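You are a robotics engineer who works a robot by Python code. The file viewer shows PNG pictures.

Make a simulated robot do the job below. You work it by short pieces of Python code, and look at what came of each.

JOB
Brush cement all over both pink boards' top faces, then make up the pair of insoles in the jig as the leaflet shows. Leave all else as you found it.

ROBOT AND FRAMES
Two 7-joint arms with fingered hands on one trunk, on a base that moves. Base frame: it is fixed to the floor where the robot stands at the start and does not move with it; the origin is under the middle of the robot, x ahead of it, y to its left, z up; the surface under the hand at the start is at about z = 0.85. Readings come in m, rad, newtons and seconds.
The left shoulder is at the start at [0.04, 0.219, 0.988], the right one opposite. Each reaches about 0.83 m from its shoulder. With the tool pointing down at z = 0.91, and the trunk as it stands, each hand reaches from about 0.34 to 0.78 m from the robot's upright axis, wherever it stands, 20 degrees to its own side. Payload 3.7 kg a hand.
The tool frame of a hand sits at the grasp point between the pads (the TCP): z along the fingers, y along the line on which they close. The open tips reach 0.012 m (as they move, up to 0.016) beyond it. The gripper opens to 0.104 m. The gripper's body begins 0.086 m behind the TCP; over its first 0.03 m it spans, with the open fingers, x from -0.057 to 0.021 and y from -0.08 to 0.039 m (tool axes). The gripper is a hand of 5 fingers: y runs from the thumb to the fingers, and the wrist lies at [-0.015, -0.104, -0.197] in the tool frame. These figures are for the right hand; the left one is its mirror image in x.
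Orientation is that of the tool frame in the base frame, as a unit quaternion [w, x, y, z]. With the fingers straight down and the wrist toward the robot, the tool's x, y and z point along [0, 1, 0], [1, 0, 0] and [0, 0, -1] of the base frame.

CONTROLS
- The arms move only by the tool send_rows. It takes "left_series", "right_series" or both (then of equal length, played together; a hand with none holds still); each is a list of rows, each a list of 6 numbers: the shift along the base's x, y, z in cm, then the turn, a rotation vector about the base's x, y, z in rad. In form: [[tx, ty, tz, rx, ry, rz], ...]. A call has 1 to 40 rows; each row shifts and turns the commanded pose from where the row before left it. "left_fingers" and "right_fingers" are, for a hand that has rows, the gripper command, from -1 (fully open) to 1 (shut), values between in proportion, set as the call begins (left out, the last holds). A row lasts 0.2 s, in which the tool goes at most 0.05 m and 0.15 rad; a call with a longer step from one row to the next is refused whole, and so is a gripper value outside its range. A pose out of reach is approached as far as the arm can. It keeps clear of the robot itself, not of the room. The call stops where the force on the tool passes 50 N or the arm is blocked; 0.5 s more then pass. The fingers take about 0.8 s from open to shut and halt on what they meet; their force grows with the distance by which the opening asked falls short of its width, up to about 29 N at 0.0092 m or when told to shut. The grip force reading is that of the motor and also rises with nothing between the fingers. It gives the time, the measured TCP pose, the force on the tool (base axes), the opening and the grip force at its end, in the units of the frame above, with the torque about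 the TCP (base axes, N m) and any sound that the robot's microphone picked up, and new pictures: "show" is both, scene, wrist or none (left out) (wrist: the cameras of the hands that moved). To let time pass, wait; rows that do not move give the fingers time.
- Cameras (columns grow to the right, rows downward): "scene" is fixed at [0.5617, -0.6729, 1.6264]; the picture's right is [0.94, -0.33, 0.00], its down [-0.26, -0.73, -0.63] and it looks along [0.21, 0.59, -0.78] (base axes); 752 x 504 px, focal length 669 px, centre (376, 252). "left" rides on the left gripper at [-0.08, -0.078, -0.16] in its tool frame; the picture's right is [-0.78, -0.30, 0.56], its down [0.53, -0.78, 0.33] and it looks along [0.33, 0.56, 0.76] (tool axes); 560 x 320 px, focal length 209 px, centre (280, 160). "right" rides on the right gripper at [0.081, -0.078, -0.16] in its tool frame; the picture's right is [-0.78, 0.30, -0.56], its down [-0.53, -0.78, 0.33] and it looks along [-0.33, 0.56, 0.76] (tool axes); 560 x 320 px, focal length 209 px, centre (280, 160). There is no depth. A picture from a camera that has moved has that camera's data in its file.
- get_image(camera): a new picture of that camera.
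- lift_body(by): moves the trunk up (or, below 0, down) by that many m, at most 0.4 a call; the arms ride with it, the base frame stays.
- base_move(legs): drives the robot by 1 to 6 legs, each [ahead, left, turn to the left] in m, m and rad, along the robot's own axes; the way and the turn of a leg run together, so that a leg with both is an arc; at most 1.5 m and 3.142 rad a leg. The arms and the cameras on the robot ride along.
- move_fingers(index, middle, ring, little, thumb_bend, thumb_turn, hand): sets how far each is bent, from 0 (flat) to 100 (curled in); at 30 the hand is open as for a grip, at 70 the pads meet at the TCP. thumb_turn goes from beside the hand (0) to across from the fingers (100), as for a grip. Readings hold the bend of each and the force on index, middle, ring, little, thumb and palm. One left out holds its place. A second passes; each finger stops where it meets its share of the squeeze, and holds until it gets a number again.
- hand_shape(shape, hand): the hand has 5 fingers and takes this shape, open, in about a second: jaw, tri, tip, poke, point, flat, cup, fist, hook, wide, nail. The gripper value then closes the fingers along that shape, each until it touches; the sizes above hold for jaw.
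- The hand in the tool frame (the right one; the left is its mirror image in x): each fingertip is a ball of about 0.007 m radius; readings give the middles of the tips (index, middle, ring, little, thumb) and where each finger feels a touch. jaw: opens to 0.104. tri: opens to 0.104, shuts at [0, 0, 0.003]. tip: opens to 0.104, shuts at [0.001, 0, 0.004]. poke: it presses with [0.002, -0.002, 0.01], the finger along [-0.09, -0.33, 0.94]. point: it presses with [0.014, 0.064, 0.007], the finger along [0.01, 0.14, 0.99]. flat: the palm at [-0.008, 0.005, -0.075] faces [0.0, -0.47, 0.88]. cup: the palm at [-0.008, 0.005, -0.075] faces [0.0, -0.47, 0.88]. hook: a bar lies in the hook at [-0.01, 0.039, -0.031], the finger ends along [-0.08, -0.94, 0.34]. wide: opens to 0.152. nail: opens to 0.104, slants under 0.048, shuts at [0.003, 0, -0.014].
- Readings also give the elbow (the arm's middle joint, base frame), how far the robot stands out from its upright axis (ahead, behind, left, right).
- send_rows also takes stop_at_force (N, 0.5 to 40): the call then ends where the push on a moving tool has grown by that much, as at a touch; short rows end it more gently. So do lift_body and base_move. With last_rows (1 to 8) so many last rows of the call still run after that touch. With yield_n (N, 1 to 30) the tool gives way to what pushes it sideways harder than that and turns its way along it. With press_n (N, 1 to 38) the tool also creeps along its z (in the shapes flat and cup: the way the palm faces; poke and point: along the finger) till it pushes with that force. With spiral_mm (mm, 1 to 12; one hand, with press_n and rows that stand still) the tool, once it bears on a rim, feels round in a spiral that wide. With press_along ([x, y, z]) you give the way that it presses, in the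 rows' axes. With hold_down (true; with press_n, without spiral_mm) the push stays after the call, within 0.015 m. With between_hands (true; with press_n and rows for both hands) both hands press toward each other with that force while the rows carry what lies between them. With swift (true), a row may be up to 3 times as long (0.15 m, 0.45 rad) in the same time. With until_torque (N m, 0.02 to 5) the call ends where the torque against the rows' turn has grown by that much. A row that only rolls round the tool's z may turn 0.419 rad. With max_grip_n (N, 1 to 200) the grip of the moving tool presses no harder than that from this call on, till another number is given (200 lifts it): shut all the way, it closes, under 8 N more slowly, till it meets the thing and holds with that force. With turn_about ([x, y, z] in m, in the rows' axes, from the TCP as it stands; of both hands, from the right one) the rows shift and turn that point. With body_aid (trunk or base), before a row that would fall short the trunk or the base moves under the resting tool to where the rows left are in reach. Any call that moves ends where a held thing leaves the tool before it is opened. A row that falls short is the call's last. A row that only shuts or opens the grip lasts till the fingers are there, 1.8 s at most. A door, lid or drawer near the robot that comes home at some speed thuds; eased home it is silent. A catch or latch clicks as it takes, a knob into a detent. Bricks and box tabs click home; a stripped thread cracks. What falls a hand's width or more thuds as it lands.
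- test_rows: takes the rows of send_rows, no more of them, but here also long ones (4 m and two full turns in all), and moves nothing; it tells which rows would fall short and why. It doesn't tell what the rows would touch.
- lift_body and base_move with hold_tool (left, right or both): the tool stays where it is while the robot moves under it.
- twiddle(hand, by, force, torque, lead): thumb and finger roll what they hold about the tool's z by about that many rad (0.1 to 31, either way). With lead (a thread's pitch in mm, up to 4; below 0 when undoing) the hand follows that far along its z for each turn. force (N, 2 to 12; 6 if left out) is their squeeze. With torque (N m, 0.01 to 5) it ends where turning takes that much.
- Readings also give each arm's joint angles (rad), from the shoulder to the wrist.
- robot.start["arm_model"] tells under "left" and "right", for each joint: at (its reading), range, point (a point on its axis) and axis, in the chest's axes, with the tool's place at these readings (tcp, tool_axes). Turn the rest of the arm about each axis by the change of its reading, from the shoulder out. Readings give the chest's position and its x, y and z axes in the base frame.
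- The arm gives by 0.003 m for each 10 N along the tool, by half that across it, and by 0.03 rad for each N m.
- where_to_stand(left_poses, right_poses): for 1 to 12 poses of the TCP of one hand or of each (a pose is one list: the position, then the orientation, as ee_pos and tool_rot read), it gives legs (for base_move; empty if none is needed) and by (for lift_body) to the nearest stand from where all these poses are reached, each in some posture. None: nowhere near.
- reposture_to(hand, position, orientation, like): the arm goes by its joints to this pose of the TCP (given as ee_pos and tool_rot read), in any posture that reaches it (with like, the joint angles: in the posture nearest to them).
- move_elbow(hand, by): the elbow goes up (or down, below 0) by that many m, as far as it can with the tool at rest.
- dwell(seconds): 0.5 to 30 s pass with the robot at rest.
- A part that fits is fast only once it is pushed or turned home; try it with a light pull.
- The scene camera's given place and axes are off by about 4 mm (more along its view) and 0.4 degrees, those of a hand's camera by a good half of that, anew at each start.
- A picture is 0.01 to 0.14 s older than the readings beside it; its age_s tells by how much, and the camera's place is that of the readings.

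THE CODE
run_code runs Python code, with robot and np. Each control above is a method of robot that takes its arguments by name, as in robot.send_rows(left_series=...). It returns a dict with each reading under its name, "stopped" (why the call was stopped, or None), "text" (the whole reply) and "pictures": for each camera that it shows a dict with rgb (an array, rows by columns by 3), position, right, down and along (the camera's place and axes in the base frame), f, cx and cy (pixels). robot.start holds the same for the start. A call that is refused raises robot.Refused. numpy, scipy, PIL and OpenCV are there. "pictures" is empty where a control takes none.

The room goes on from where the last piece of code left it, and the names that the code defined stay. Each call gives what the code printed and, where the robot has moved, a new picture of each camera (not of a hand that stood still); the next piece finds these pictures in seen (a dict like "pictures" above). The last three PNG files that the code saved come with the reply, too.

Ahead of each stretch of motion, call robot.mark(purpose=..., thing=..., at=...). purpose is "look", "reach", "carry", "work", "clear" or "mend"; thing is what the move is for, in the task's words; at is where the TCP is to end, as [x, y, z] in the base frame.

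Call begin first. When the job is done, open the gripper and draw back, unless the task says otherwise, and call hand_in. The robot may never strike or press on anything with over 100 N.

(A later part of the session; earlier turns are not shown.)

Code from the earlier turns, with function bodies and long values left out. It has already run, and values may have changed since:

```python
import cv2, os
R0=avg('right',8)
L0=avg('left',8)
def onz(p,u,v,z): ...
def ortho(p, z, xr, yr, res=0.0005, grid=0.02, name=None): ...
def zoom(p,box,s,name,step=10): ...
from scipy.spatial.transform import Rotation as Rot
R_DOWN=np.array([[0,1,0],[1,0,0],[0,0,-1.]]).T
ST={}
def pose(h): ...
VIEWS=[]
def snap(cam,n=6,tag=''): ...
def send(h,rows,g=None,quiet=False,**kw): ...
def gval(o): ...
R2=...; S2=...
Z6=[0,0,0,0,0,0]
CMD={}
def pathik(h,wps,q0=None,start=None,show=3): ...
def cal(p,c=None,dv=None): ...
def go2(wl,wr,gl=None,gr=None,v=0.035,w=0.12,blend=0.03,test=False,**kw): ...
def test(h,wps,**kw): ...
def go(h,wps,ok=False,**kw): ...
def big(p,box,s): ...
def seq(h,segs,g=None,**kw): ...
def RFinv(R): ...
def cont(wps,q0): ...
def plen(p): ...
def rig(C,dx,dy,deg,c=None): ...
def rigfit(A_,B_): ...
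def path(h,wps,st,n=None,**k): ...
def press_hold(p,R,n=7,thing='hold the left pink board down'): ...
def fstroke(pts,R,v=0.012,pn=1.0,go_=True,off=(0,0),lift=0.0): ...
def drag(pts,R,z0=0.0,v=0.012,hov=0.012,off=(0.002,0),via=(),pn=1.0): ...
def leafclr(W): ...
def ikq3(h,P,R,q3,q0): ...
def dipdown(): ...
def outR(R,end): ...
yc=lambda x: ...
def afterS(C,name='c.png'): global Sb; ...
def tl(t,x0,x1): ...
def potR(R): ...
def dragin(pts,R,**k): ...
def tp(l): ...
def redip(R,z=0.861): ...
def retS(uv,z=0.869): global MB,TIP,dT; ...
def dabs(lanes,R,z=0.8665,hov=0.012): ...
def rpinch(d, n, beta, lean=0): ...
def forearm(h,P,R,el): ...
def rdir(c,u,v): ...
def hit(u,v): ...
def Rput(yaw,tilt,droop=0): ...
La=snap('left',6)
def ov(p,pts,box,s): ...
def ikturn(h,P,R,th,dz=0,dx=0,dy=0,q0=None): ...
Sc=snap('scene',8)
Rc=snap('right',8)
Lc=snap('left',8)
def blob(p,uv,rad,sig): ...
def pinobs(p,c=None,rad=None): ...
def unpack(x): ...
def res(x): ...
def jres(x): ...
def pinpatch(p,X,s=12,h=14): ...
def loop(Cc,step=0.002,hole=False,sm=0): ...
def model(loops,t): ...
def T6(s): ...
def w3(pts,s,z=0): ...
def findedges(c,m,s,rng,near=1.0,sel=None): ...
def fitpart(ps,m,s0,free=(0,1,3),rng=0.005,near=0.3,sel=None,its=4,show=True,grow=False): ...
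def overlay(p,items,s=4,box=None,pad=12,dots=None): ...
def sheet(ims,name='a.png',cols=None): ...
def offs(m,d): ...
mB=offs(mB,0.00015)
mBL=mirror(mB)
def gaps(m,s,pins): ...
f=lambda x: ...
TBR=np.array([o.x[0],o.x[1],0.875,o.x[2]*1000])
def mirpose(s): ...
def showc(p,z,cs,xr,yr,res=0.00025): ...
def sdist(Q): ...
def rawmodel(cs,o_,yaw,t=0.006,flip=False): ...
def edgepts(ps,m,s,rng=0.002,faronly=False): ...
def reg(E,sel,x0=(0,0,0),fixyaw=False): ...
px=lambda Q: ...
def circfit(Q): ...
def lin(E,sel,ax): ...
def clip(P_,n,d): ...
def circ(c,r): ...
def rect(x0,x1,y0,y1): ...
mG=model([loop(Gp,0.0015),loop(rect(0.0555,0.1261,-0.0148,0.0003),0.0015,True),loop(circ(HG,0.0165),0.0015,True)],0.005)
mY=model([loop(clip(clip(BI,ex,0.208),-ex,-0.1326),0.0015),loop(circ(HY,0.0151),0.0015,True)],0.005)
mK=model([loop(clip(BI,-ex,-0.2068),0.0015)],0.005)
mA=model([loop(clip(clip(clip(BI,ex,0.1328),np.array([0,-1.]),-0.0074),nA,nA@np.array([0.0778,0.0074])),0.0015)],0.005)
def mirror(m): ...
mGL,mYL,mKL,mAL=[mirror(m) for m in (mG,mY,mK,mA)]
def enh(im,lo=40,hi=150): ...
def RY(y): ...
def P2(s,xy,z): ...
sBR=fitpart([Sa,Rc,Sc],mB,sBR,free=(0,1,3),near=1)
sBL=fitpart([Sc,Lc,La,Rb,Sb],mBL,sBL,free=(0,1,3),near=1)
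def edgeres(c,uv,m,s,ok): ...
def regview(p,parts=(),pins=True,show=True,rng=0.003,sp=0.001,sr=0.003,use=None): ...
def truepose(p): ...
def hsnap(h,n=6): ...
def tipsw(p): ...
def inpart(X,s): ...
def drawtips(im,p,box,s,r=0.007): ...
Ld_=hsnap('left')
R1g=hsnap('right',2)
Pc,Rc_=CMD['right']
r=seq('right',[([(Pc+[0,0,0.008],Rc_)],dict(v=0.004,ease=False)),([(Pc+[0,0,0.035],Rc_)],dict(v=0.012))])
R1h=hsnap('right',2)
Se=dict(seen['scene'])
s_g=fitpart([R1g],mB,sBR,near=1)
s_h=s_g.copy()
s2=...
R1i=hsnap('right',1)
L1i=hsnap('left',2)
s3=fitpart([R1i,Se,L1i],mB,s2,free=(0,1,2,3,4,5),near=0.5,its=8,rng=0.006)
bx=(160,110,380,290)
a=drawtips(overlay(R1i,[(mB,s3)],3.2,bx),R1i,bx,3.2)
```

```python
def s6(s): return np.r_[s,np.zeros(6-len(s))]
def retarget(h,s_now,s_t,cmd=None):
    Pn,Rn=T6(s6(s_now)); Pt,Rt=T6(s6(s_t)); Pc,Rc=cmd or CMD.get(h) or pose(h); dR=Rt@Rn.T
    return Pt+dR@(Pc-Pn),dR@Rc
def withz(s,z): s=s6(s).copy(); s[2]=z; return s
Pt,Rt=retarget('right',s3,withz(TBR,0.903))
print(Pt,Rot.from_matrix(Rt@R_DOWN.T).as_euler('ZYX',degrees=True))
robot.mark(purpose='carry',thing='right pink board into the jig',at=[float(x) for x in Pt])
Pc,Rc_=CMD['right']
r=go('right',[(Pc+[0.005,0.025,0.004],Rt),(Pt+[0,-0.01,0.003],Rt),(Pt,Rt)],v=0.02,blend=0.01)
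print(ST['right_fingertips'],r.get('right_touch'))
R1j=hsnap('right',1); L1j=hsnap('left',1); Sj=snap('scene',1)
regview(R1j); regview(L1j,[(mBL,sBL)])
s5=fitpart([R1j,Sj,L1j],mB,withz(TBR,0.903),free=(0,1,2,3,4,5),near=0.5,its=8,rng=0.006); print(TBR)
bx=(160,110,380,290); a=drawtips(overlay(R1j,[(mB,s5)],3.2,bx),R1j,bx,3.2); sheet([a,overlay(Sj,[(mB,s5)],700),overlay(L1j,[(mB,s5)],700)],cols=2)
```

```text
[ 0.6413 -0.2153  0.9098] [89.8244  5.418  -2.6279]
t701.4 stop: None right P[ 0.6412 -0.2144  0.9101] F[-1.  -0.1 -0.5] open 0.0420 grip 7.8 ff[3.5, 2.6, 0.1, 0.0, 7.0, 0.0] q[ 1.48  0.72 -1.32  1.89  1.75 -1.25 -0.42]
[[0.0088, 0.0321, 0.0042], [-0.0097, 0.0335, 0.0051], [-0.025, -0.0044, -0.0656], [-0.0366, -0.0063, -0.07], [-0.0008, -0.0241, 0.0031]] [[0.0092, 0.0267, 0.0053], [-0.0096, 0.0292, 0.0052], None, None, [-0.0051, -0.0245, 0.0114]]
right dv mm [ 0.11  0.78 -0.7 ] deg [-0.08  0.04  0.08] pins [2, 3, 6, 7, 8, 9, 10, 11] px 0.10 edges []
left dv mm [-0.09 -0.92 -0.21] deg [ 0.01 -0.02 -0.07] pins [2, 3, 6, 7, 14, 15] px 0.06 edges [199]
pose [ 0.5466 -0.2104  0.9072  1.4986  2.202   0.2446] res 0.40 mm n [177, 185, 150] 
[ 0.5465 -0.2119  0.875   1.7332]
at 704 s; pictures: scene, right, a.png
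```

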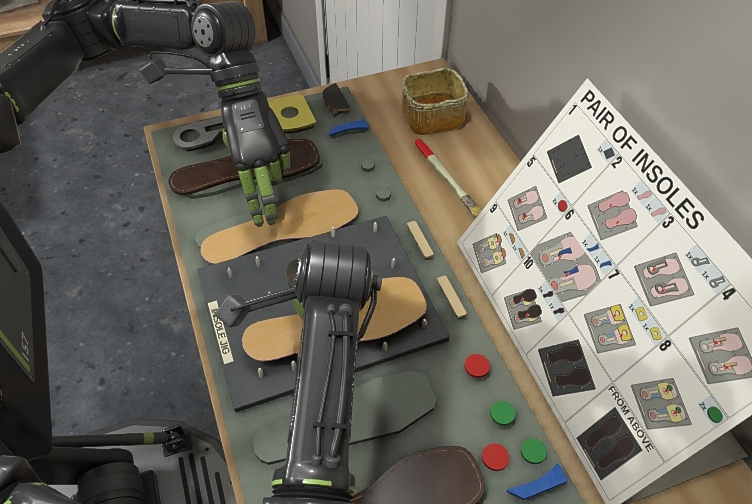

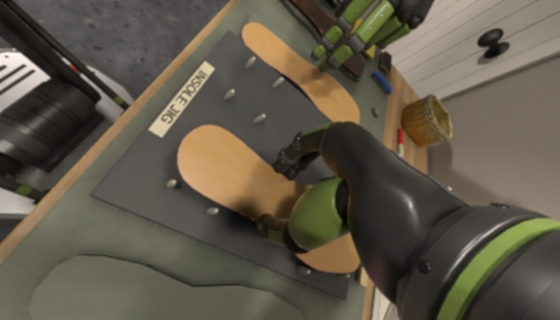

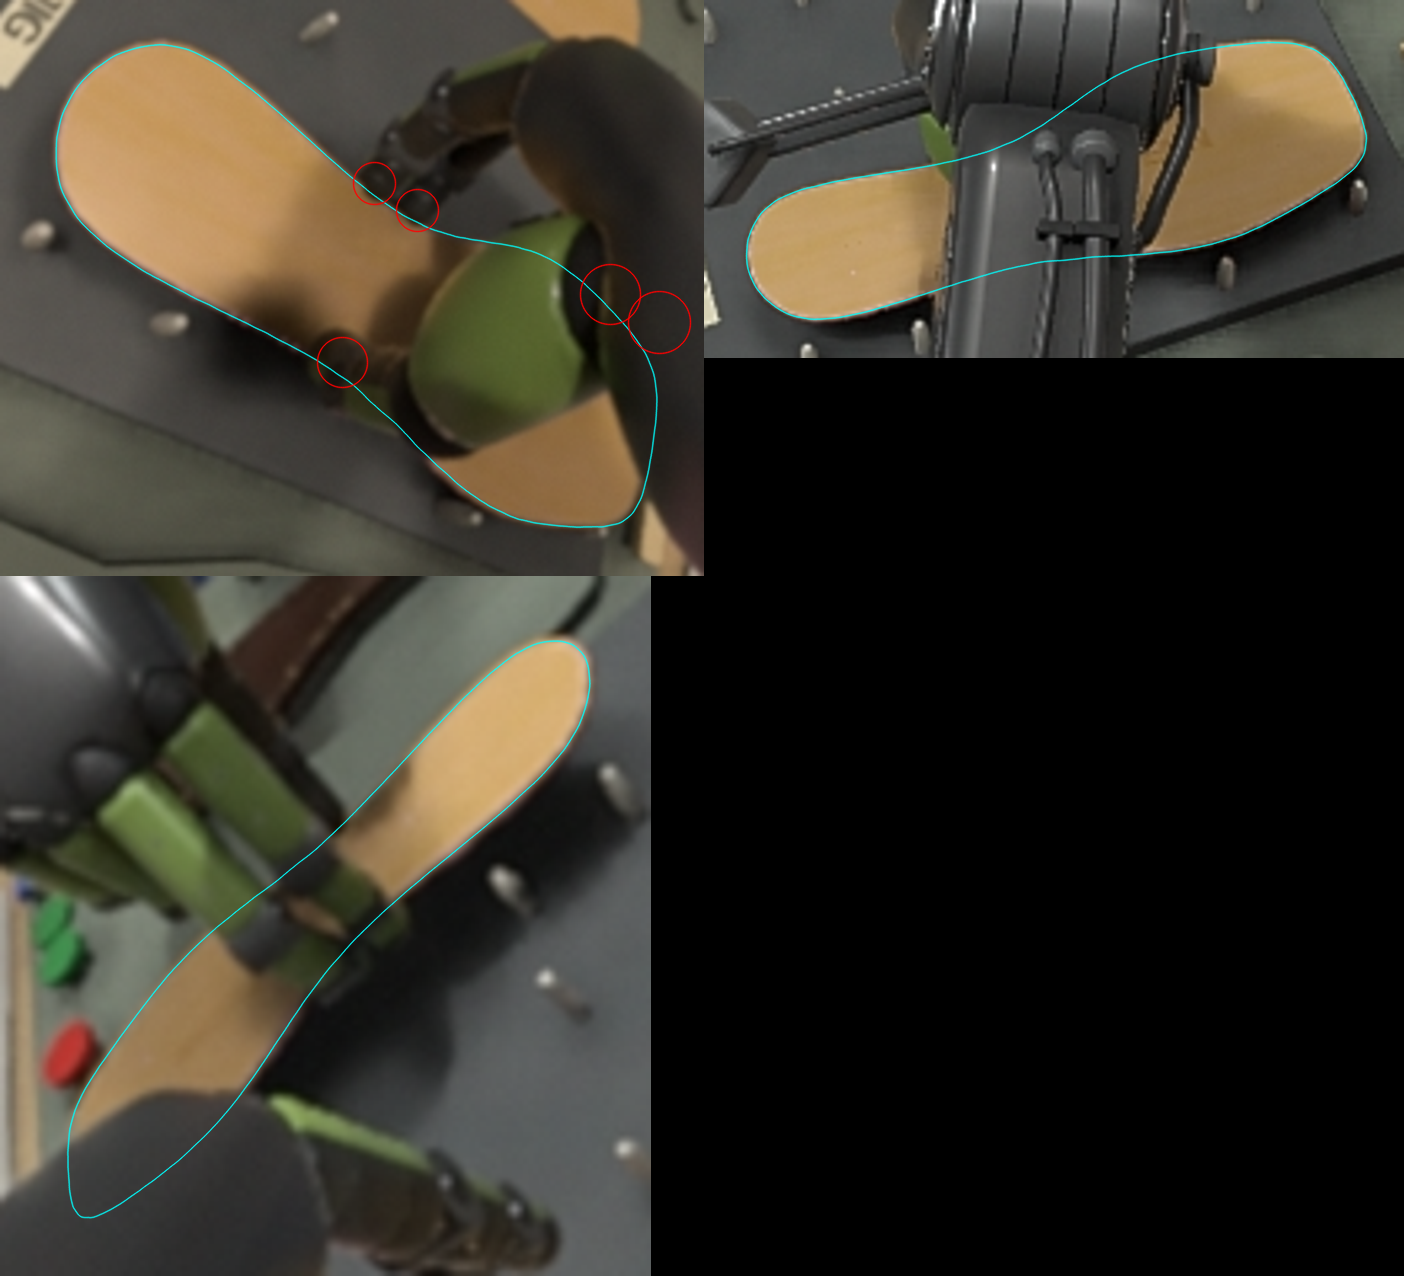

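```python
s5b=s5.copy(); s5b[4]+=0.8; s5b[2]+=0.095*np.radians(0.8)
Pa,Ra_=retarget('right',s5b,withz(TBR,0.899)); Pb,Rb_=retarget('right',s5b,withz(TBR,0.880))
robot.mark(purpose='carry',thing='right pink board into the jig',at=[float(x) for x in Pb])
r=go('right',[(Pa,Ra_)],v=0.004,w=0.03,quiet=True)
r=go('right',[(Pb,Rb_)],v=0.004,ease=False,stop_at_force=2.5)
print(ST['right_fingertips'],r.get('right_touch'))
R1j=hsnap('right',1); L1j=hsnap('left',1); Sj=snap('scene',1)
regview(R1j); regview(L1j,[(mBL,sBL)])
s5=fitpart([R1j,Sj,L1j],mB,withz(TBR,0.880+pose('right')[0][2]-Pb[2]),free=(0,1,2,3,4,5),near=0.5,its=8,rng=0.006); print(TBR)
bx=(160,110,380,290); a=drawtips(overlay(R1j,[(mB,s5)],3.2,bx),R1j,bx,3.2); sheet([a,overlay(Sj,[(mB,s5)],700),overlay(L1j,[(mB,s5)],700)],cols=2)
```

```text
t708.0 stop: stopped in row 5 (right hand): the force on the tool changed by as much as was asked; the commanded pose now lies on the row's line, as far along as the tool got right P[ 0.641  -0.2153  0.8892] F[1.2 1.4 0. ] open 0.0433 grip 8.0 ff[5.3, 2.4, 0.0, 0.1, 7.6, 0.0] q[ 1.44  0.74 -1.34  1.95  1.66 -1.2  -0.42]
[[0.0074, 0.0325, 0.0042], [-0.0098, 0.0333, 0.0049], [-0.025, -0.0044, -0.0656], [-0.0366, -0.0063, -0.07], [0.0023, -0.0236, 0.0021]] [[0.0094, 0.028, 0.0049], [-0.0093, 0.0278, 0.0057], None, None, [-0.0049, -0.0246, 0.0108]]
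right dv mm [0.15 0.28 0.26] deg [-0.    0.02  0.07] pins [2, 3, 6, 7, 8, 9, 11, 14, 15] px 0.06 edges []
left dv mm [-0.17 -1.03 -0.37] deg [ 0.05 -0.1   0.03] pins [2, 3, 6, 7, 8, 9, 11, 14] px 0.10 edges [201]
pose [ 0.5466 -0.2127  0.8847  2.2052  1.7371 -0.7158] res 0.29 mm n [185, 187, 155] 
[ 0.5465 -0.2119  0.875   1.7332]
at 711 s; pictures: scene, right, a.png
```

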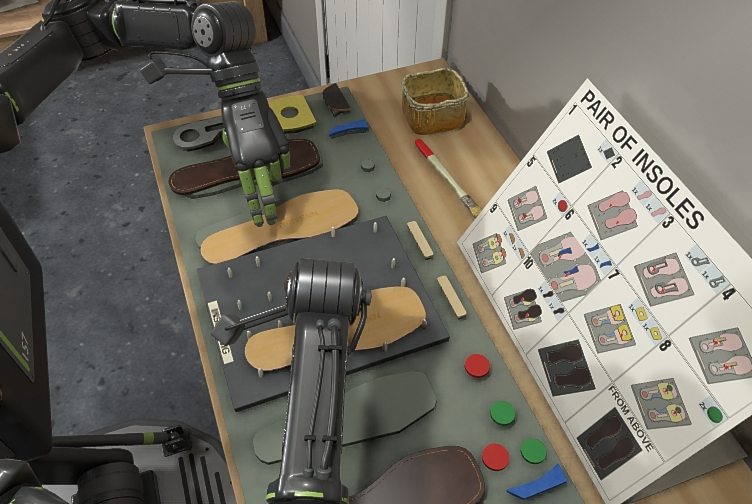

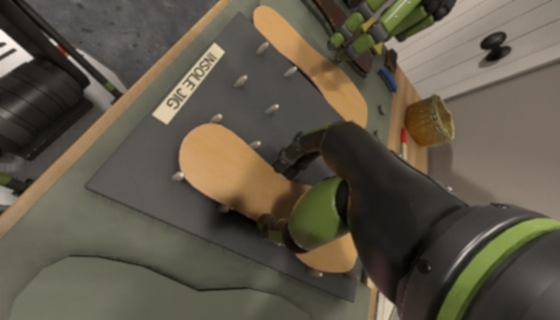

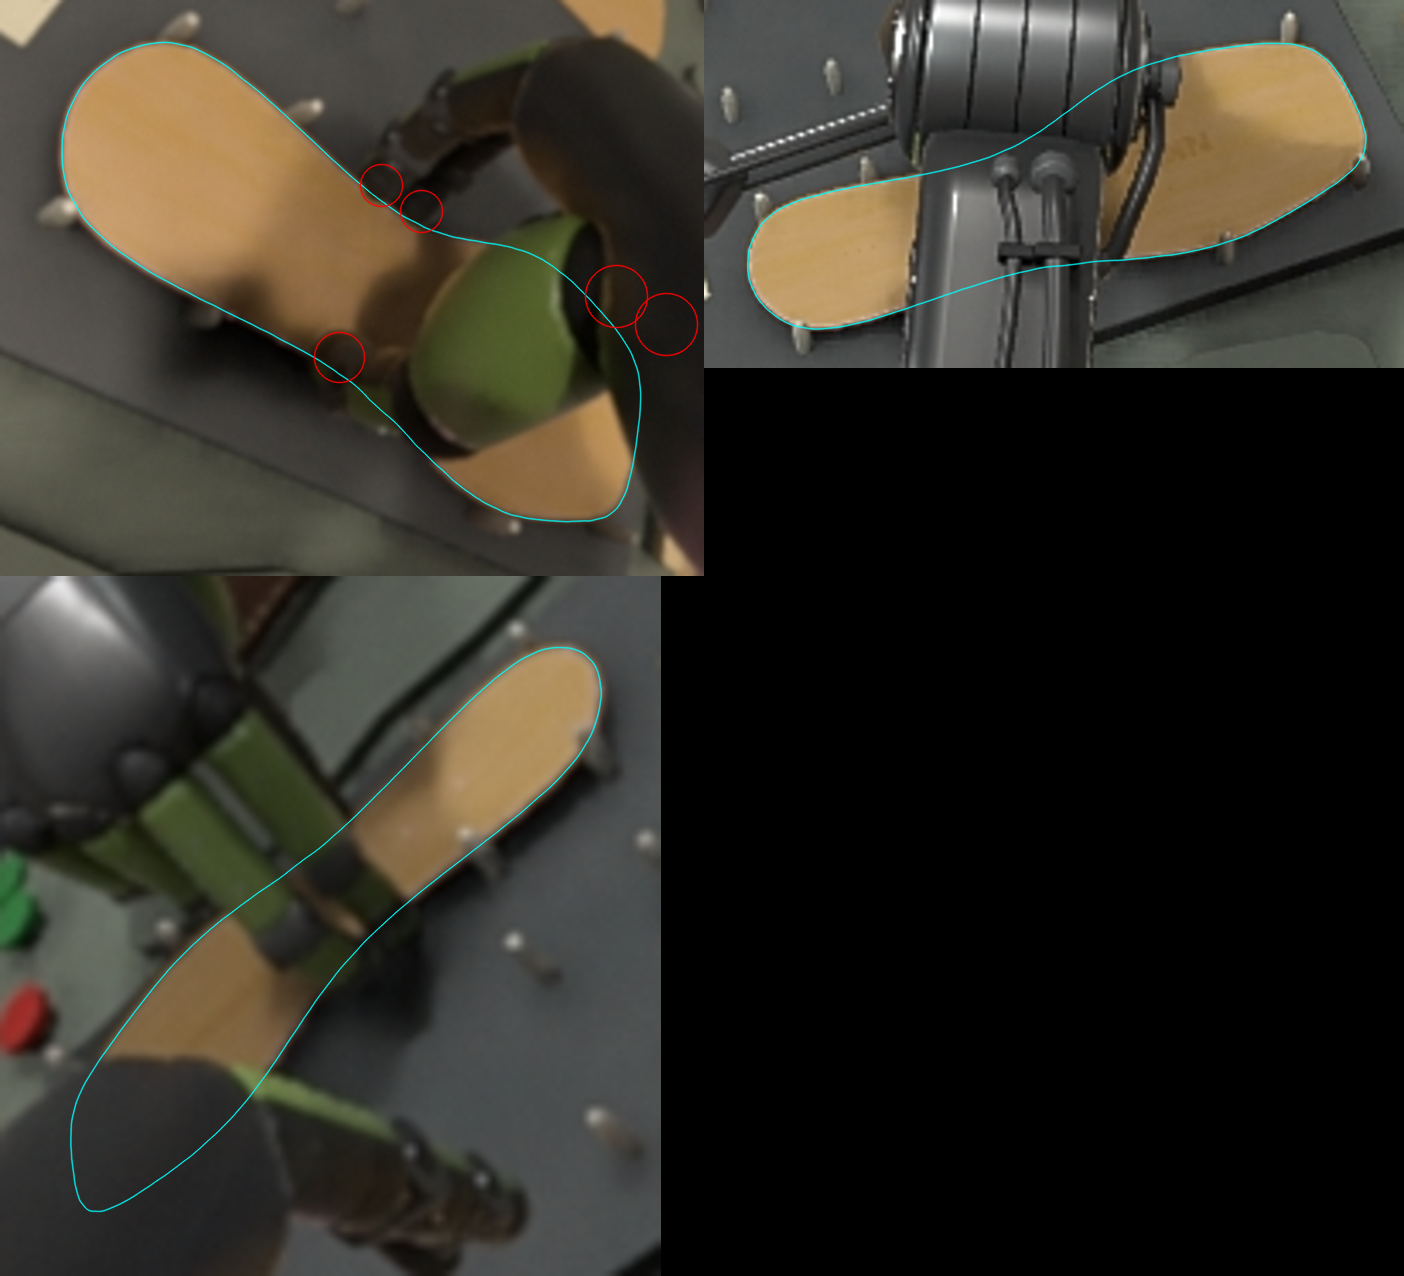

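```python
robot.mark(purpose='clear',thing='right pink board',at=[0.641,-0.2153,0.93])
r=send('right',[Z6]*3,gval(0.070))
P_,R_=pose('right'); CMD['right']=None
r=go('right',[(P_+[0,0,0.035],RY(91.7))],v=0.015)
R1j=hsnap('right',4); L1j=hsnap('left',4); Sj=snap('scene',4)
regview(R1j); regview(L1j,[(mBL,sBL)])
s5=fitpart([R1j,Sj,L1j],mB,withz(TBR,0.875),free=(0,1,2,3,4,5),near=0.5,its=6,rng=0.004); print(TBR)
bx=(160,90,380,290); a=drawtips(overlay(R1j,[(mB,s5)],3.2,bx),R1j,bx,3.2); sheet([a,overlay(Sj,[(mB,s5)],700),overlay(L1j,[(mB,s5)],700)],cols=2)
```

```text
t713.3 stop: None right P[ 0.6409 -0.2152  0.8894] F[ 0.6 -0.1  0.5] open 0.0697 grip 0.1 ff[0.8, 0.0, 0.0, 0.0, 0.0, 0.0] q[ 1.44  0.74 -1.34  1.95  1.66 -1.2  -0.42]
t714.9 stop: None right P[ 0.6424 -0.2161  0.9238] F[ 0.3 -0.5 -0.6] open 0.0679 grip 0.1 ff[0.0, 0.1, 0.1, 0.0, 0.0, 0.0] q[ 1.45  0.74 -1.25  1.85  1.86 -1.25 -0.52]
right dv mm [-0.57  0.16  0.48] deg [ 0.   -0.04  0.14] pins [2, 3, 6, 7, 8, 9, 10, 11, 14, 15] px 0.06 edges []
left dv mm [-0.23 -1.   -0.36] deg [ 0.06 -0.1   0.03] pins [2, 3, 6, 7, 8, 9, 10, 11, 14] px 0.09 edges [201]
pose [ 0.5462 -0.2121  0.8757  1.6293 -0.1511 -0.6016] res 0.19 mm n [213, 170, 180] 
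[ 0.5465 -0.2119  0.875   1.7332]
at 724 s; pictures: scene, right, a.png
```

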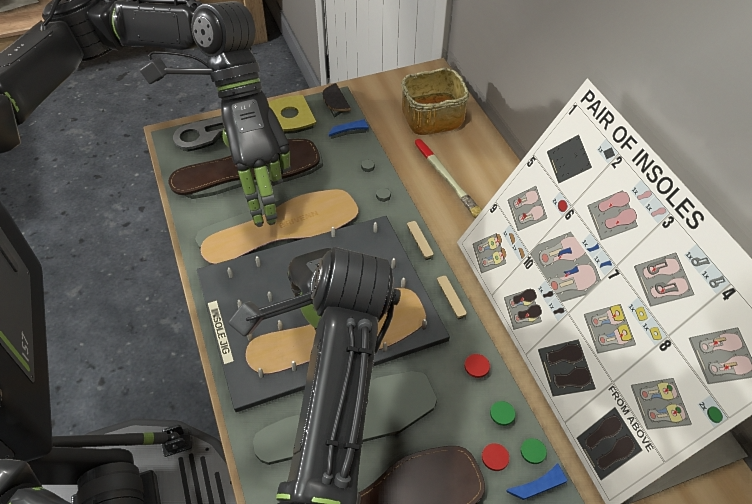

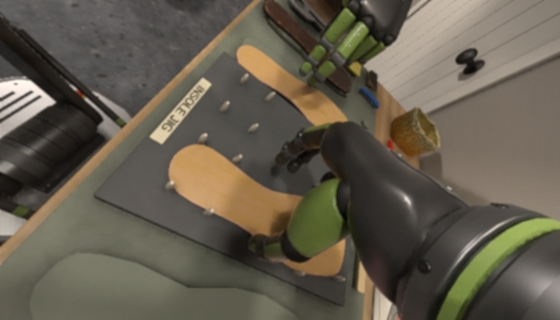

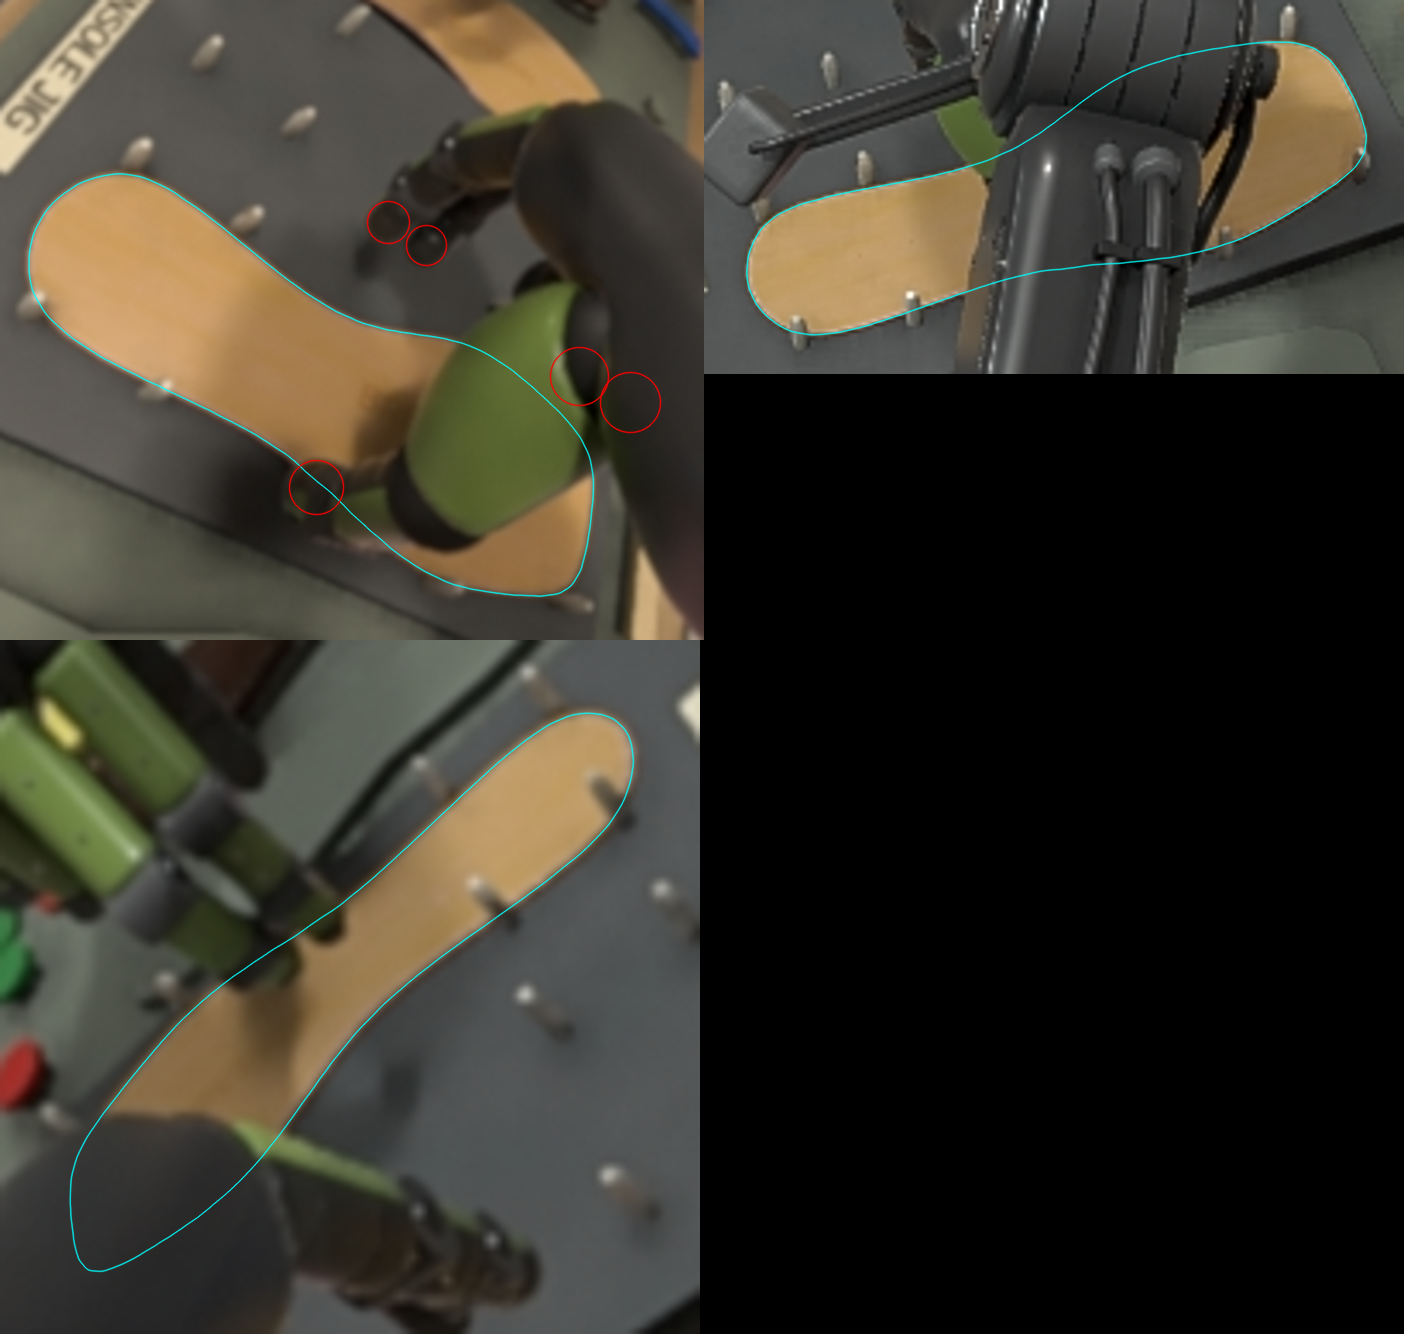

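```python
sBRj=s5.copy(); sBRj[4:]=0; sBRj[2]=0.876
Sk=dict(VIEWS[Sj['id']-3]) 
a=enh(ortho(cal(Sj),0.867,(0.50,0.79),(-0.39,-0.27),0.0003,grid=0.01),60,150)
b=enh(ortho(cal(R1j),0.867,(0.50,0.79),(-0.39,-0.27),0.0003,grid=0.01),50,140)
c_=enh(ortho(cal(Ld_),0.867,(0.50,0.79),(-0.05,0.07),0.0003,grid=0.01),60,170)
sheet([a,b,c_]); print([ (v['id'],v['cam']) for v in VIEWS[-12:]])
```

```text
[(298, 'right'), (299, 'right'), (300, 'left'), (301, 'right'), (302, 'left'), (303, 'scene'), (304, 'right'), (305, 'left'), (306, 'scene'), (307, 'right'), (308, 'left'), (309, 'scene')]
at 724 s; pictures: a.png
```

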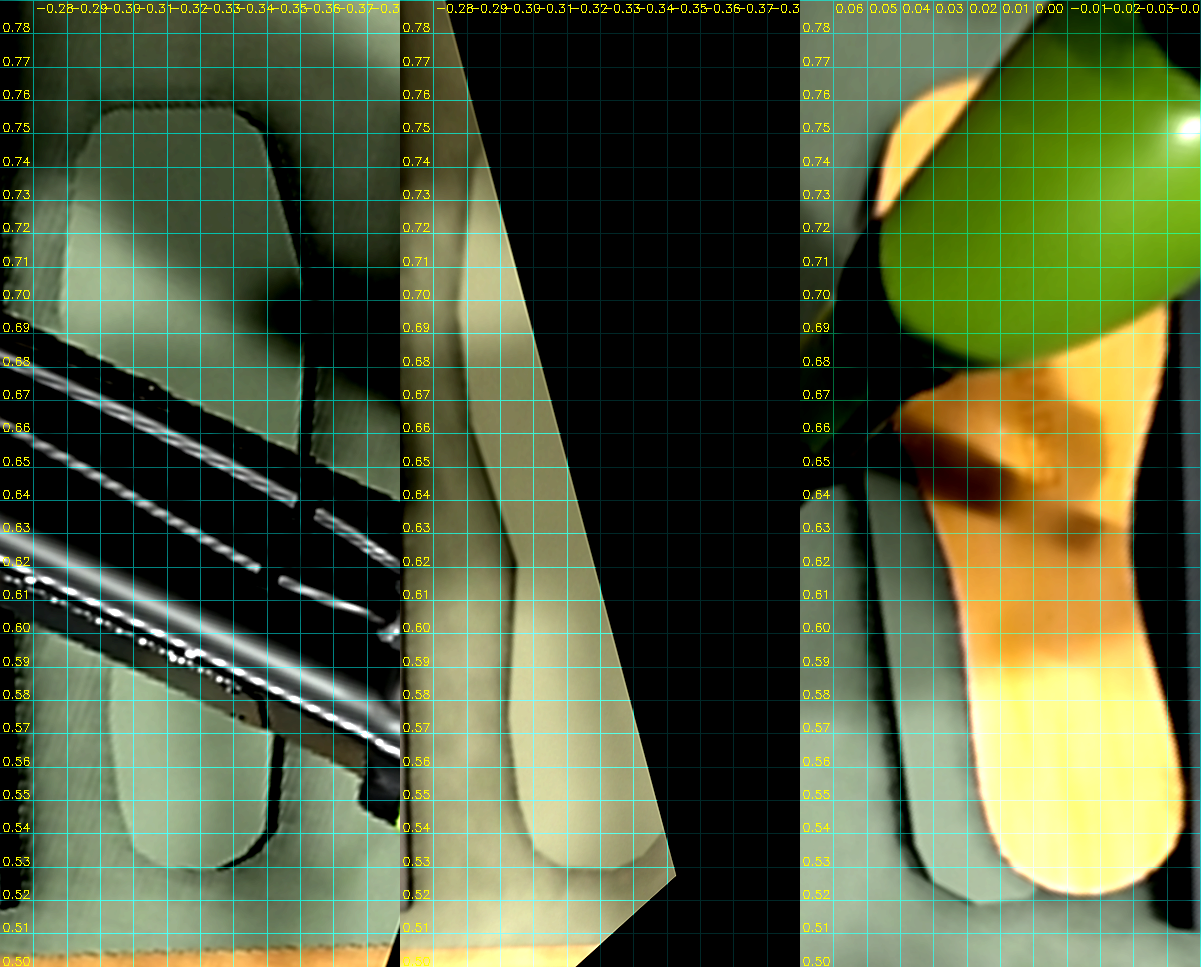

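```python
mG['col']=mGL['col']=None
sGR=fitpart([R2,R0,Rc],mG,[0.5432,-0.5576,0.8725,1.7],its=6); sGL=fitpart([Sc,Lc,La,L0,S2],mGL,[0.520,0.240,0.8725,1.6],its=6)
def com(m):
    A_=0;c_=np.zeros(2)
    for i,pl in enumerate(m['polys']):
        M_=cv2.moments((pl*1000).astype(np.float32)); sg=1 if i==0 else -1; A_+=sg*M_['m00']; c_+=sg*np.array([M_['m10'],M_['m01']])
    return c_/A_/1000,A_/100
for n_,m in dict(G=mG,Y=mY,K=mK,A=mA).items(): print(n_,com(m))
gG=P2(sGR,(0.091,-0.0123),0.93); print(gG)
test('right',[((0.64,-0.30,0.96),RY(91.7)),(gG,RY(91.7)),(gG-[0,0,0.057],RY(91.7))])
q,_,w=pathik('right',[((0.64,-0.30,0.96),RY(91.7)),(gG,RY(91.7)),(gG-[0,0,0.057],RY(91.7))],show=3); print(w)
gGL=P2(sGL,(0.091,0.0123),0.93); print(gGL)
q,_,w=pathik('left',[(gGL,RY(-88.3)),(gGL-[0,0,0.057],RY(-88.3))],show=3); print(w)
```

```text
pose [ 0.5431 -0.5575  0.8725  1.7294  0.      0.    ] res 0.19 mm n [402, 141, 148] 
pose [0.5201 0.2404 0.8725 1.3856 0.     0.    ] res 0.15 mm n [369, 332, 324, 400, 364] 
G (array([ 0.0647, -0.008 ]), 42.790501223727134)
Y (array([ 0.1708, -0.0026]), 55.112939763462734)
K (array([ 0.2232, -0.0005]), 23.70969925488573)
A (array([0.1037, 0.0158]), 9.834902945966496)
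[ 0.6344 -0.567   0.93  ]
every row is in reach
0 [ 0.6407 -0.2343  0.9324] e0.000 mg0.67 [ 1.45  0.78 -1.24  1.84  1.89 -1.28 -0.55] [ 0.5  -0.57  1.05]
3 [ 0.6393 -0.3336  0.9562] e0.000 mg0.59 [ 1.46  1.01 -1.17  1.81  2.04 -1.42 -0.76] [ 0.45 -0.62  1.06]
6 [ 0.6372 -0.4366  0.9446] e0.000 mg0.47 [ 1.42  1.2  -1.16  1.69  2.12 -1.53 -1.05] [ 0.4  -0.65  1.06]
9 [ 0.635  -0.5397  0.9331] e0.000 mg0.33 [ 1.42  1.3  -1.2   1.45  2.15 -1.68 -1.34] [ 0.37 -0.67  1.07]
12 [ 0.6344 -0.567   0.873 ] e0.000 mg0.42 [ 1.33  1.32 -1.28  1.38  2.15 -1.59 -1.52] [ 0.36 -0.67  1.06]
(np.float64(3.9209452610793394e-16), np.float64(0.3226954548188876))
[0.6108 0.2549 0.93  ]
0 [0.6165 0.043  0.93  ] e0.000 mg0.58 [ 1.36  1.07 -1.13  1.93  1.98 -1.34 -0.69] [0.42 0.34 1.05]
3 [0.6139 0.1378 0.93  ] e0.000 mg0.55 [ 1.33  1.25 -1.1   1.81  2.09 -1.45 -0.97] [0.37 0.37 1.06]
6 [0.6114 0.2327 0.9299] e0.000 mg0.40 [ 1.33  1.36 -1.11  1.6   2.15 -1.6  -1.24] [0.34 0.38 1.06]
9 [0.6108 0.2549 0.873 ] e0.000 mg0.50 [ 1.23  1.39 -1.18  1.55  2.14 -1.51 -1.4 ] [0.33 0.38 1.06]
(np.float64(3.242666204895371e-16), np.float64(0.40242294135388956))
at 726 s; pictures: scene
```

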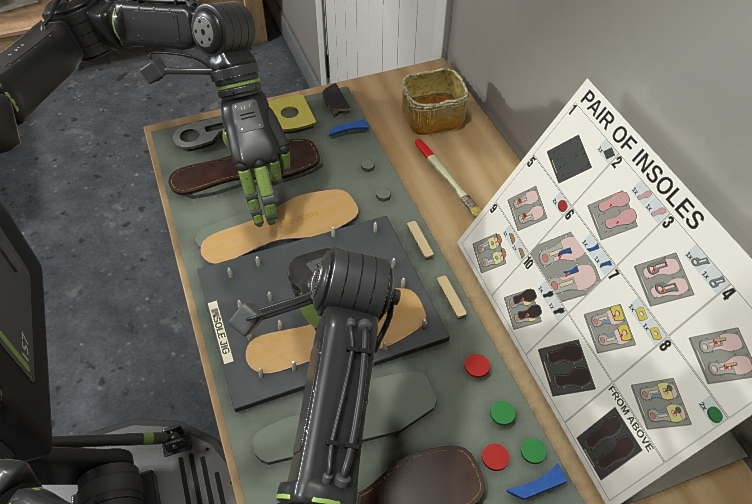

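```python
sheet([big(Ld_,(0,0,560,320),2),big(R2,(0,0,560,320),2)],cols=1)
sheet([big(Rc,(0,0,560,320),2),big(VIEWS[4],(0,0,560,320),2)],'b.png',cols=1)
```

```text
at 726 s; pictures: a.png, b.png
```

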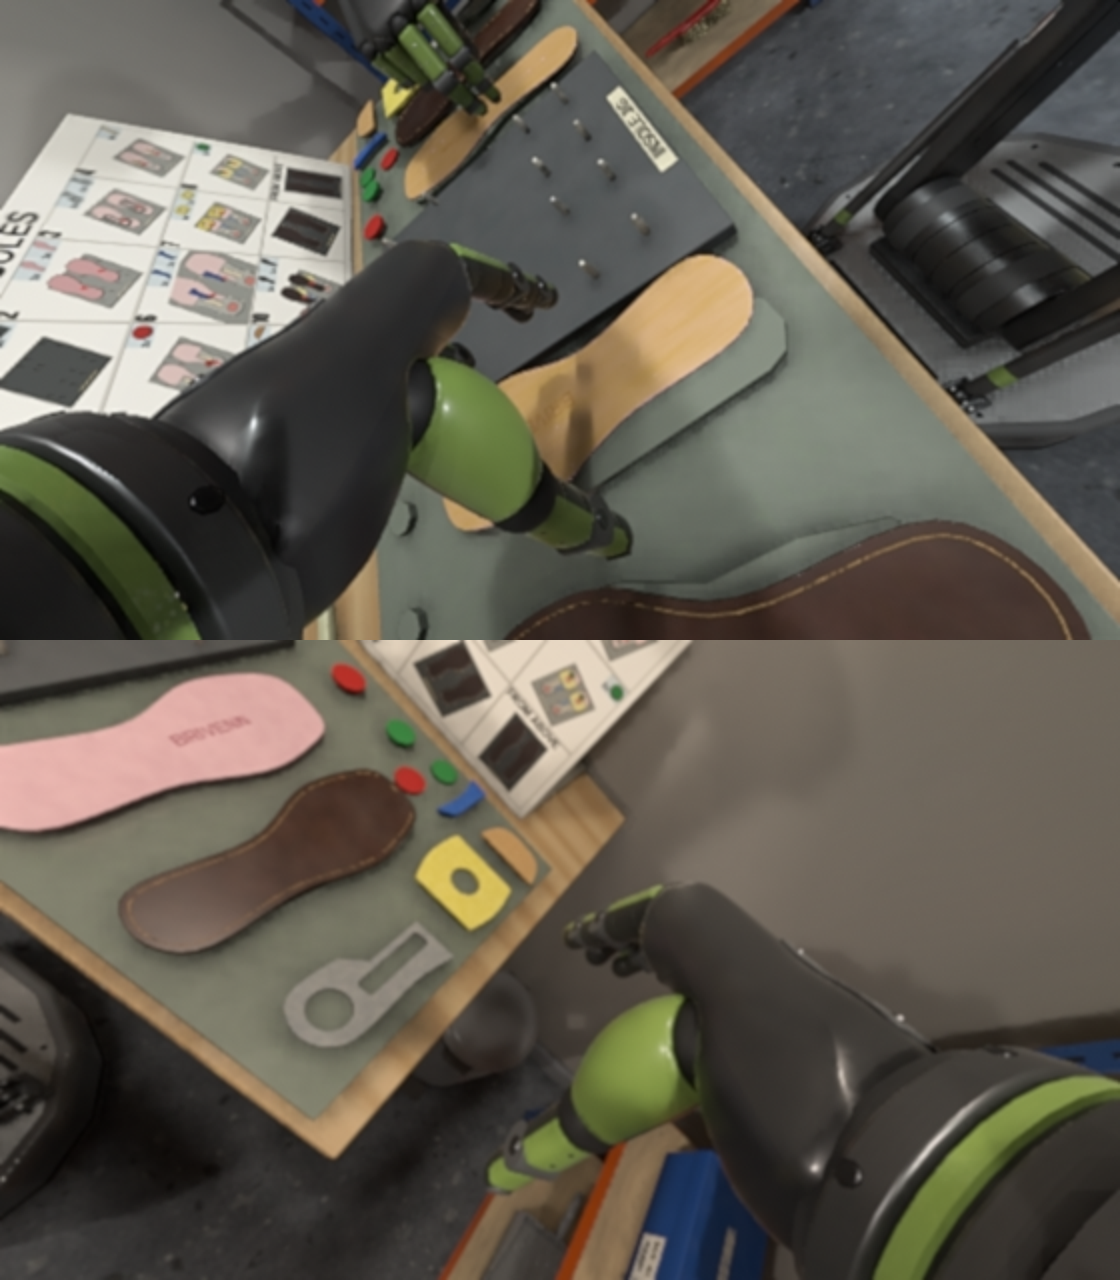

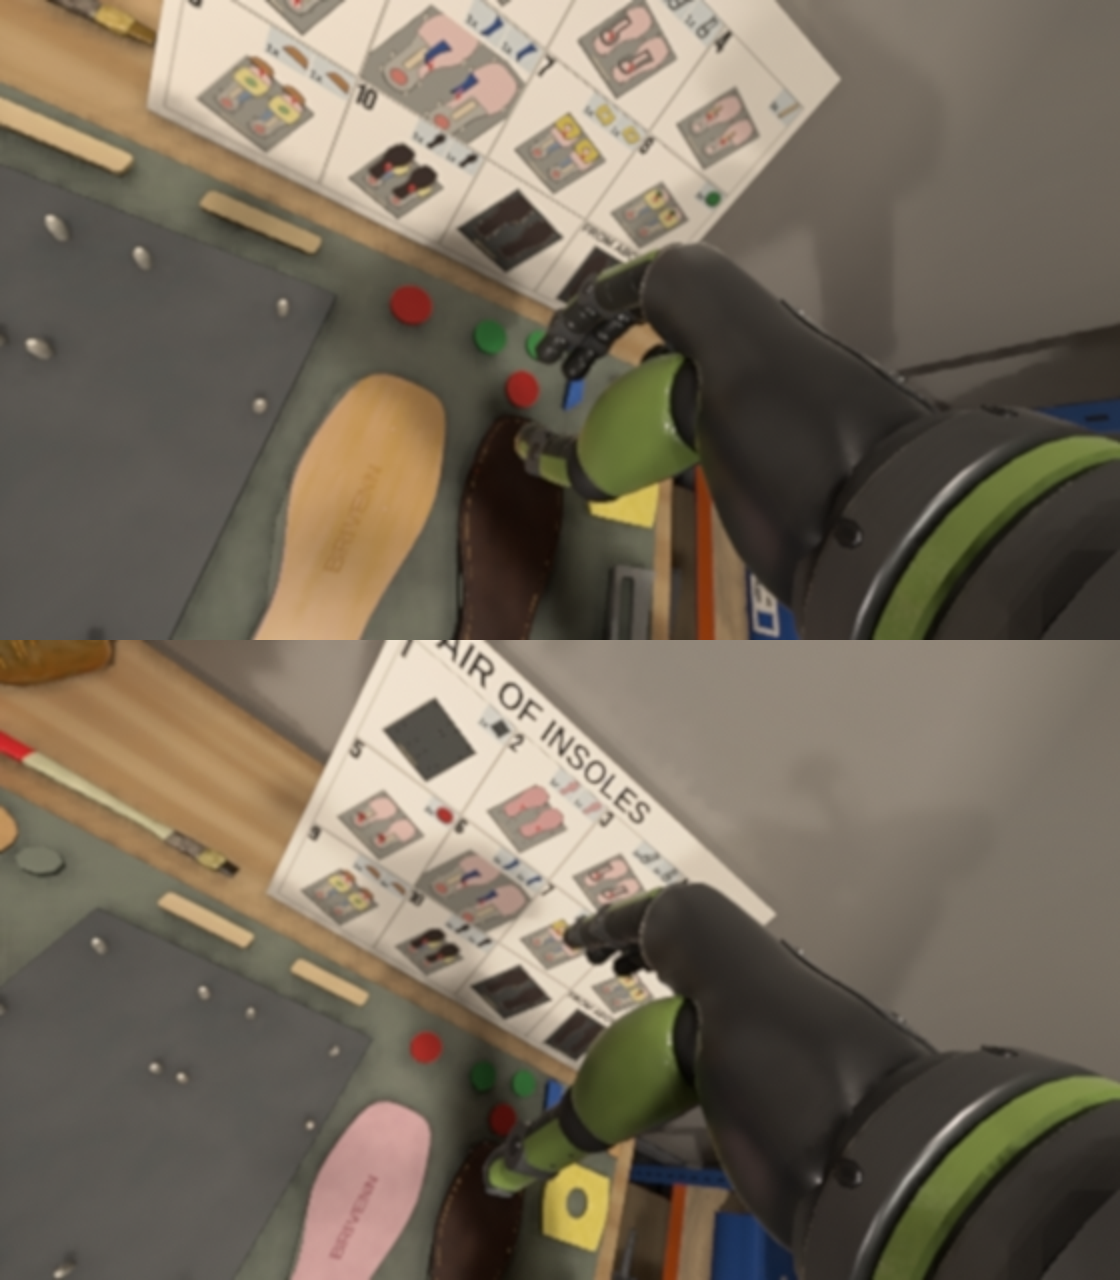

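```python
X_=onz(cal(R2),225,315,0.15); print(X_); assert X_[1]<-0.95
robot.mark(purpose='reach',thing='left pink board',at=[0.612,0.0135,0.88])
wl=[((0.6128,0.0155,0.888),RY(-88))]; wr=[((0.64,-0.30,0.95),RY(91.7)),((gG[0],gG[1]+0.03,0.935),RY(91.7)),((gG[0],gG[1],0.905),RY(91.7))]
r=go2(wl,wr,gl=gval(0.085),gr=gval(0.058))
print(ST['left_fingertips'])
Ld2=hsnap('left',3); regview(Ld2,[(mBL,sBL),(mB,sBRj)]); print(tipsw(Ld2)[[0,1,4]]); print(inpart(tipsw(Ld2)[[0,1,4]],sBL))
bx=(190,90,410,300); sheet([drawtips(overlay(Ld2,[(mBL,sBL)],5,bx),Ld2,bx,5)])
```

```text
[ 0.5182 -1.0842  0.15  ]
t730.9 stop: None
left P[0.612  0.0151 0.8876] F[ 0.4  0.5 -0.6] open 0.0853 grip 0.1 ff[0.0, 0.0, 0.1, 0.0, 0.0, 0.0] q[ 1.28  1.03 -1.18  1.99  1.87 -1.24 -0.65]
right P[ 0.636  -0.5662  0.9062] F[-1.1 -0.1  0.6] open 0.0572 grip 0.1 ff[0.1, 0.0, 0.0, 0.0, 0.0, 0.1] q[ 1.33  1.32 -1.16  1.39  2.13 -1.68 -1.45]
[[-0.0077, 0.049, 0.0041], [0.0097, 0.0483, 0.0044], [0.025, -0.0075, -0.0544], [0.0348, -0.0079, -0.0612], [0.0, -0.0505, 0.0029]]
left dv mm [-0.05 -1.5  -0.7 ] deg [0.16 0.1  0.02] pins [2, 3, 6, 7, 8, 9, 10, 11, 12, 14] px 0.26 edges [193, 234]
[[ 0.6059 -0.0356  0.8827]
 [ 0.6233 -0.0343  0.8824]
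 [ 0.6102  0.0641  0.8841]]
[[ 0.0808 -0.0273  0.0126]
 [ 0.0982 -0.0282  0.0123]
 [ 0.0976  0.0711  0.0141]]
at 731 s; pictures: scene, right, left, a.png
```

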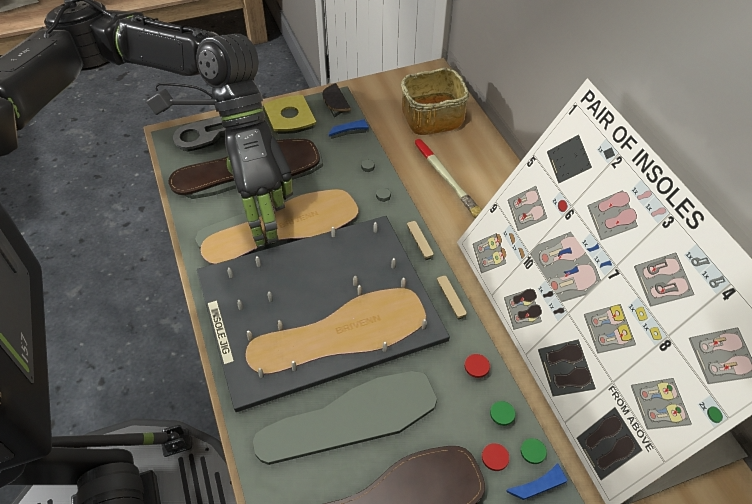

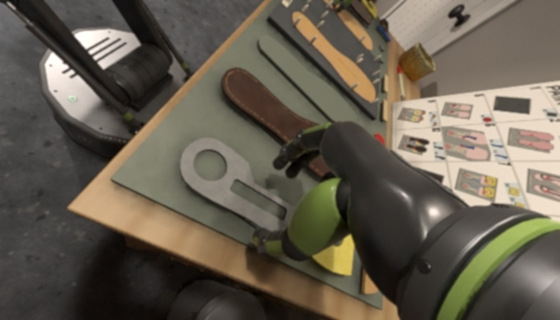

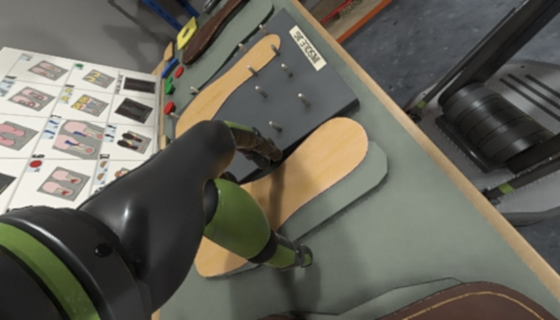

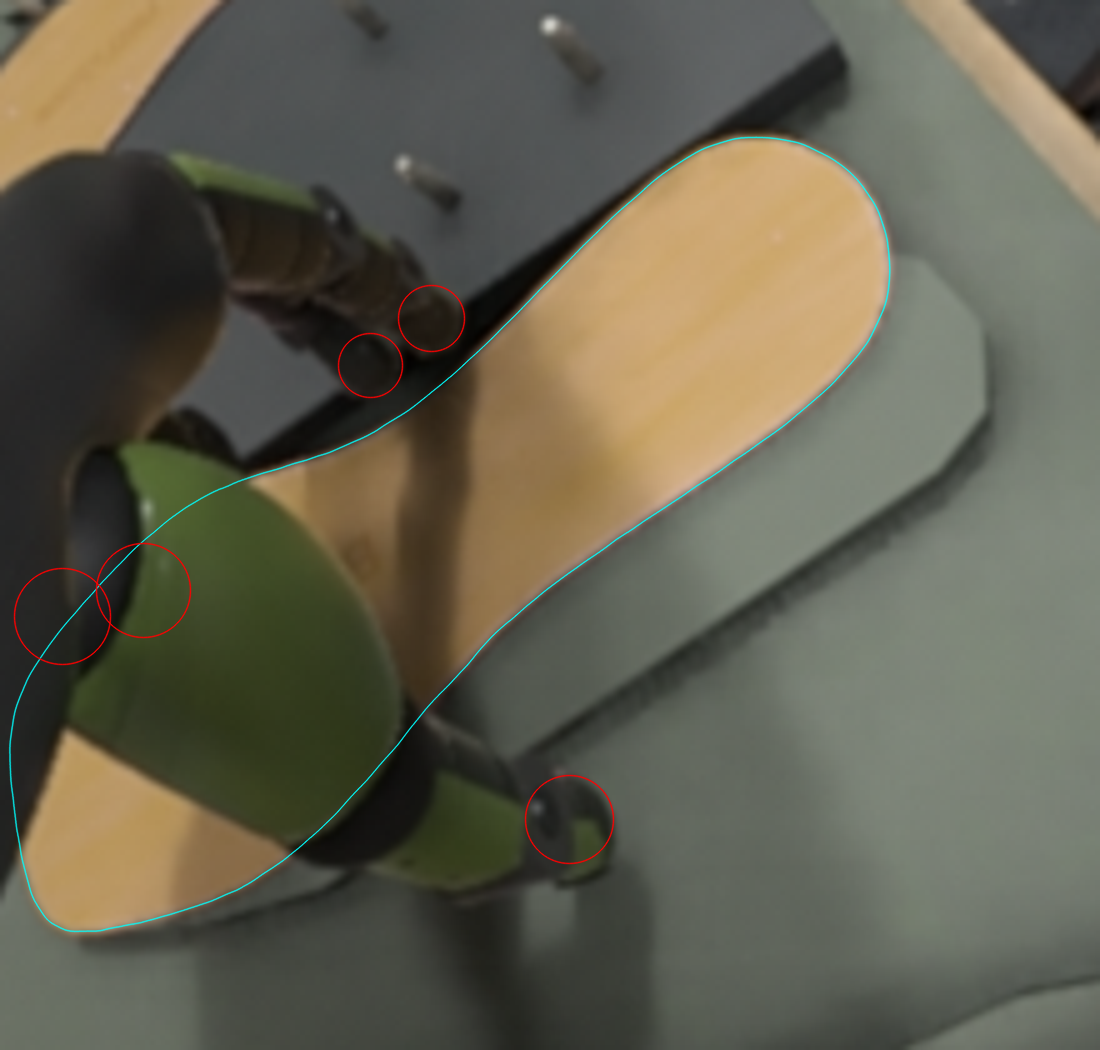

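```python
robot.mark(purpose='work',thing='left pink board, slid off the jig edge for the grasp',at=[0.611,0.038,0.881])
Pc,Rl_=CMD['left']
r=go('left',[(Pc+[-0.001,-0.0006,-0.0072],Rl_)],v=0.003,ease=False,stop_at_force=2.0)
Pc,Rl_=CMD['left'] or pose('left')
r=go('left',[(Pc+[-0.0005,0.0225,-0.0003],Rl_)],v=0.005)
Ld2=hsnap('left',2); Sd2=snap('scene',2); regview(Ld2,[(mB,sBRj)])
sBL2=fitpart([Ld2,Sd2],mBL,[0.5215,0.011,0.870,1],rng=0.01,its=8,near=1)
print(tipsw(Ld2)[[0,1,4]]); print(inpart(tipsw(Ld2)[[0,1,4]],sBL2))
bx=(190,90,410,300); sheet([drawtips(overlay(Ld2,[(mBL,sBL2)],4,bx),Ld2,bx,4),enh(ortho(cal(Ld2),0.867,(0.50,0.72),(-0.05,0.07),0.00027,grid=0.01),60,170)])
```

```text
t731.8 stop: None left P[0.6115 0.0135 0.8805] F[-0.1 -0.5  0.1] open 0.0852 grip 0.1 ff[0.4, 0.2, 0.0, 0.0, 0.0, 0.1] q[ 1.27  1.03 -1.18  2.    1.86 -1.22 -0.65]
t733.5 stop: None left P[0.6098 0.035  0.8798] F[ 0.8 -0.5  1. ] open 0.0857 grip 0.0 ff[0.7, 1.6, 0.0, 0.0, 0.0, 0.0] q[ 1.25  1.09 -1.16  1.99  1.89 -1.24 -0.72]
left dv mm [-0.06 -0.25  0.5 ] deg [0.43 0.06 0.01] pins [2, 3, 5, 6, 7, 8, 9, 10, 11, 12] px 0.30 edges [278]
pose [0.5227 0.004  0.87   1.5736 0.     0.    ] res 0.26 mm n [163, 237] 
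[[ 0.6023 -0.0145  0.8764]
 [ 0.6198 -0.0149  0.8776]
 [ 0.608   0.0852  0.8777]]
[[ 0.0791 -0.0206  0.0064]
 [ 0.0966 -0.0215  0.0076]
 [ 0.0875  0.0789  0.0077]]
at 734 s; pictures: scene, left, a.png
```

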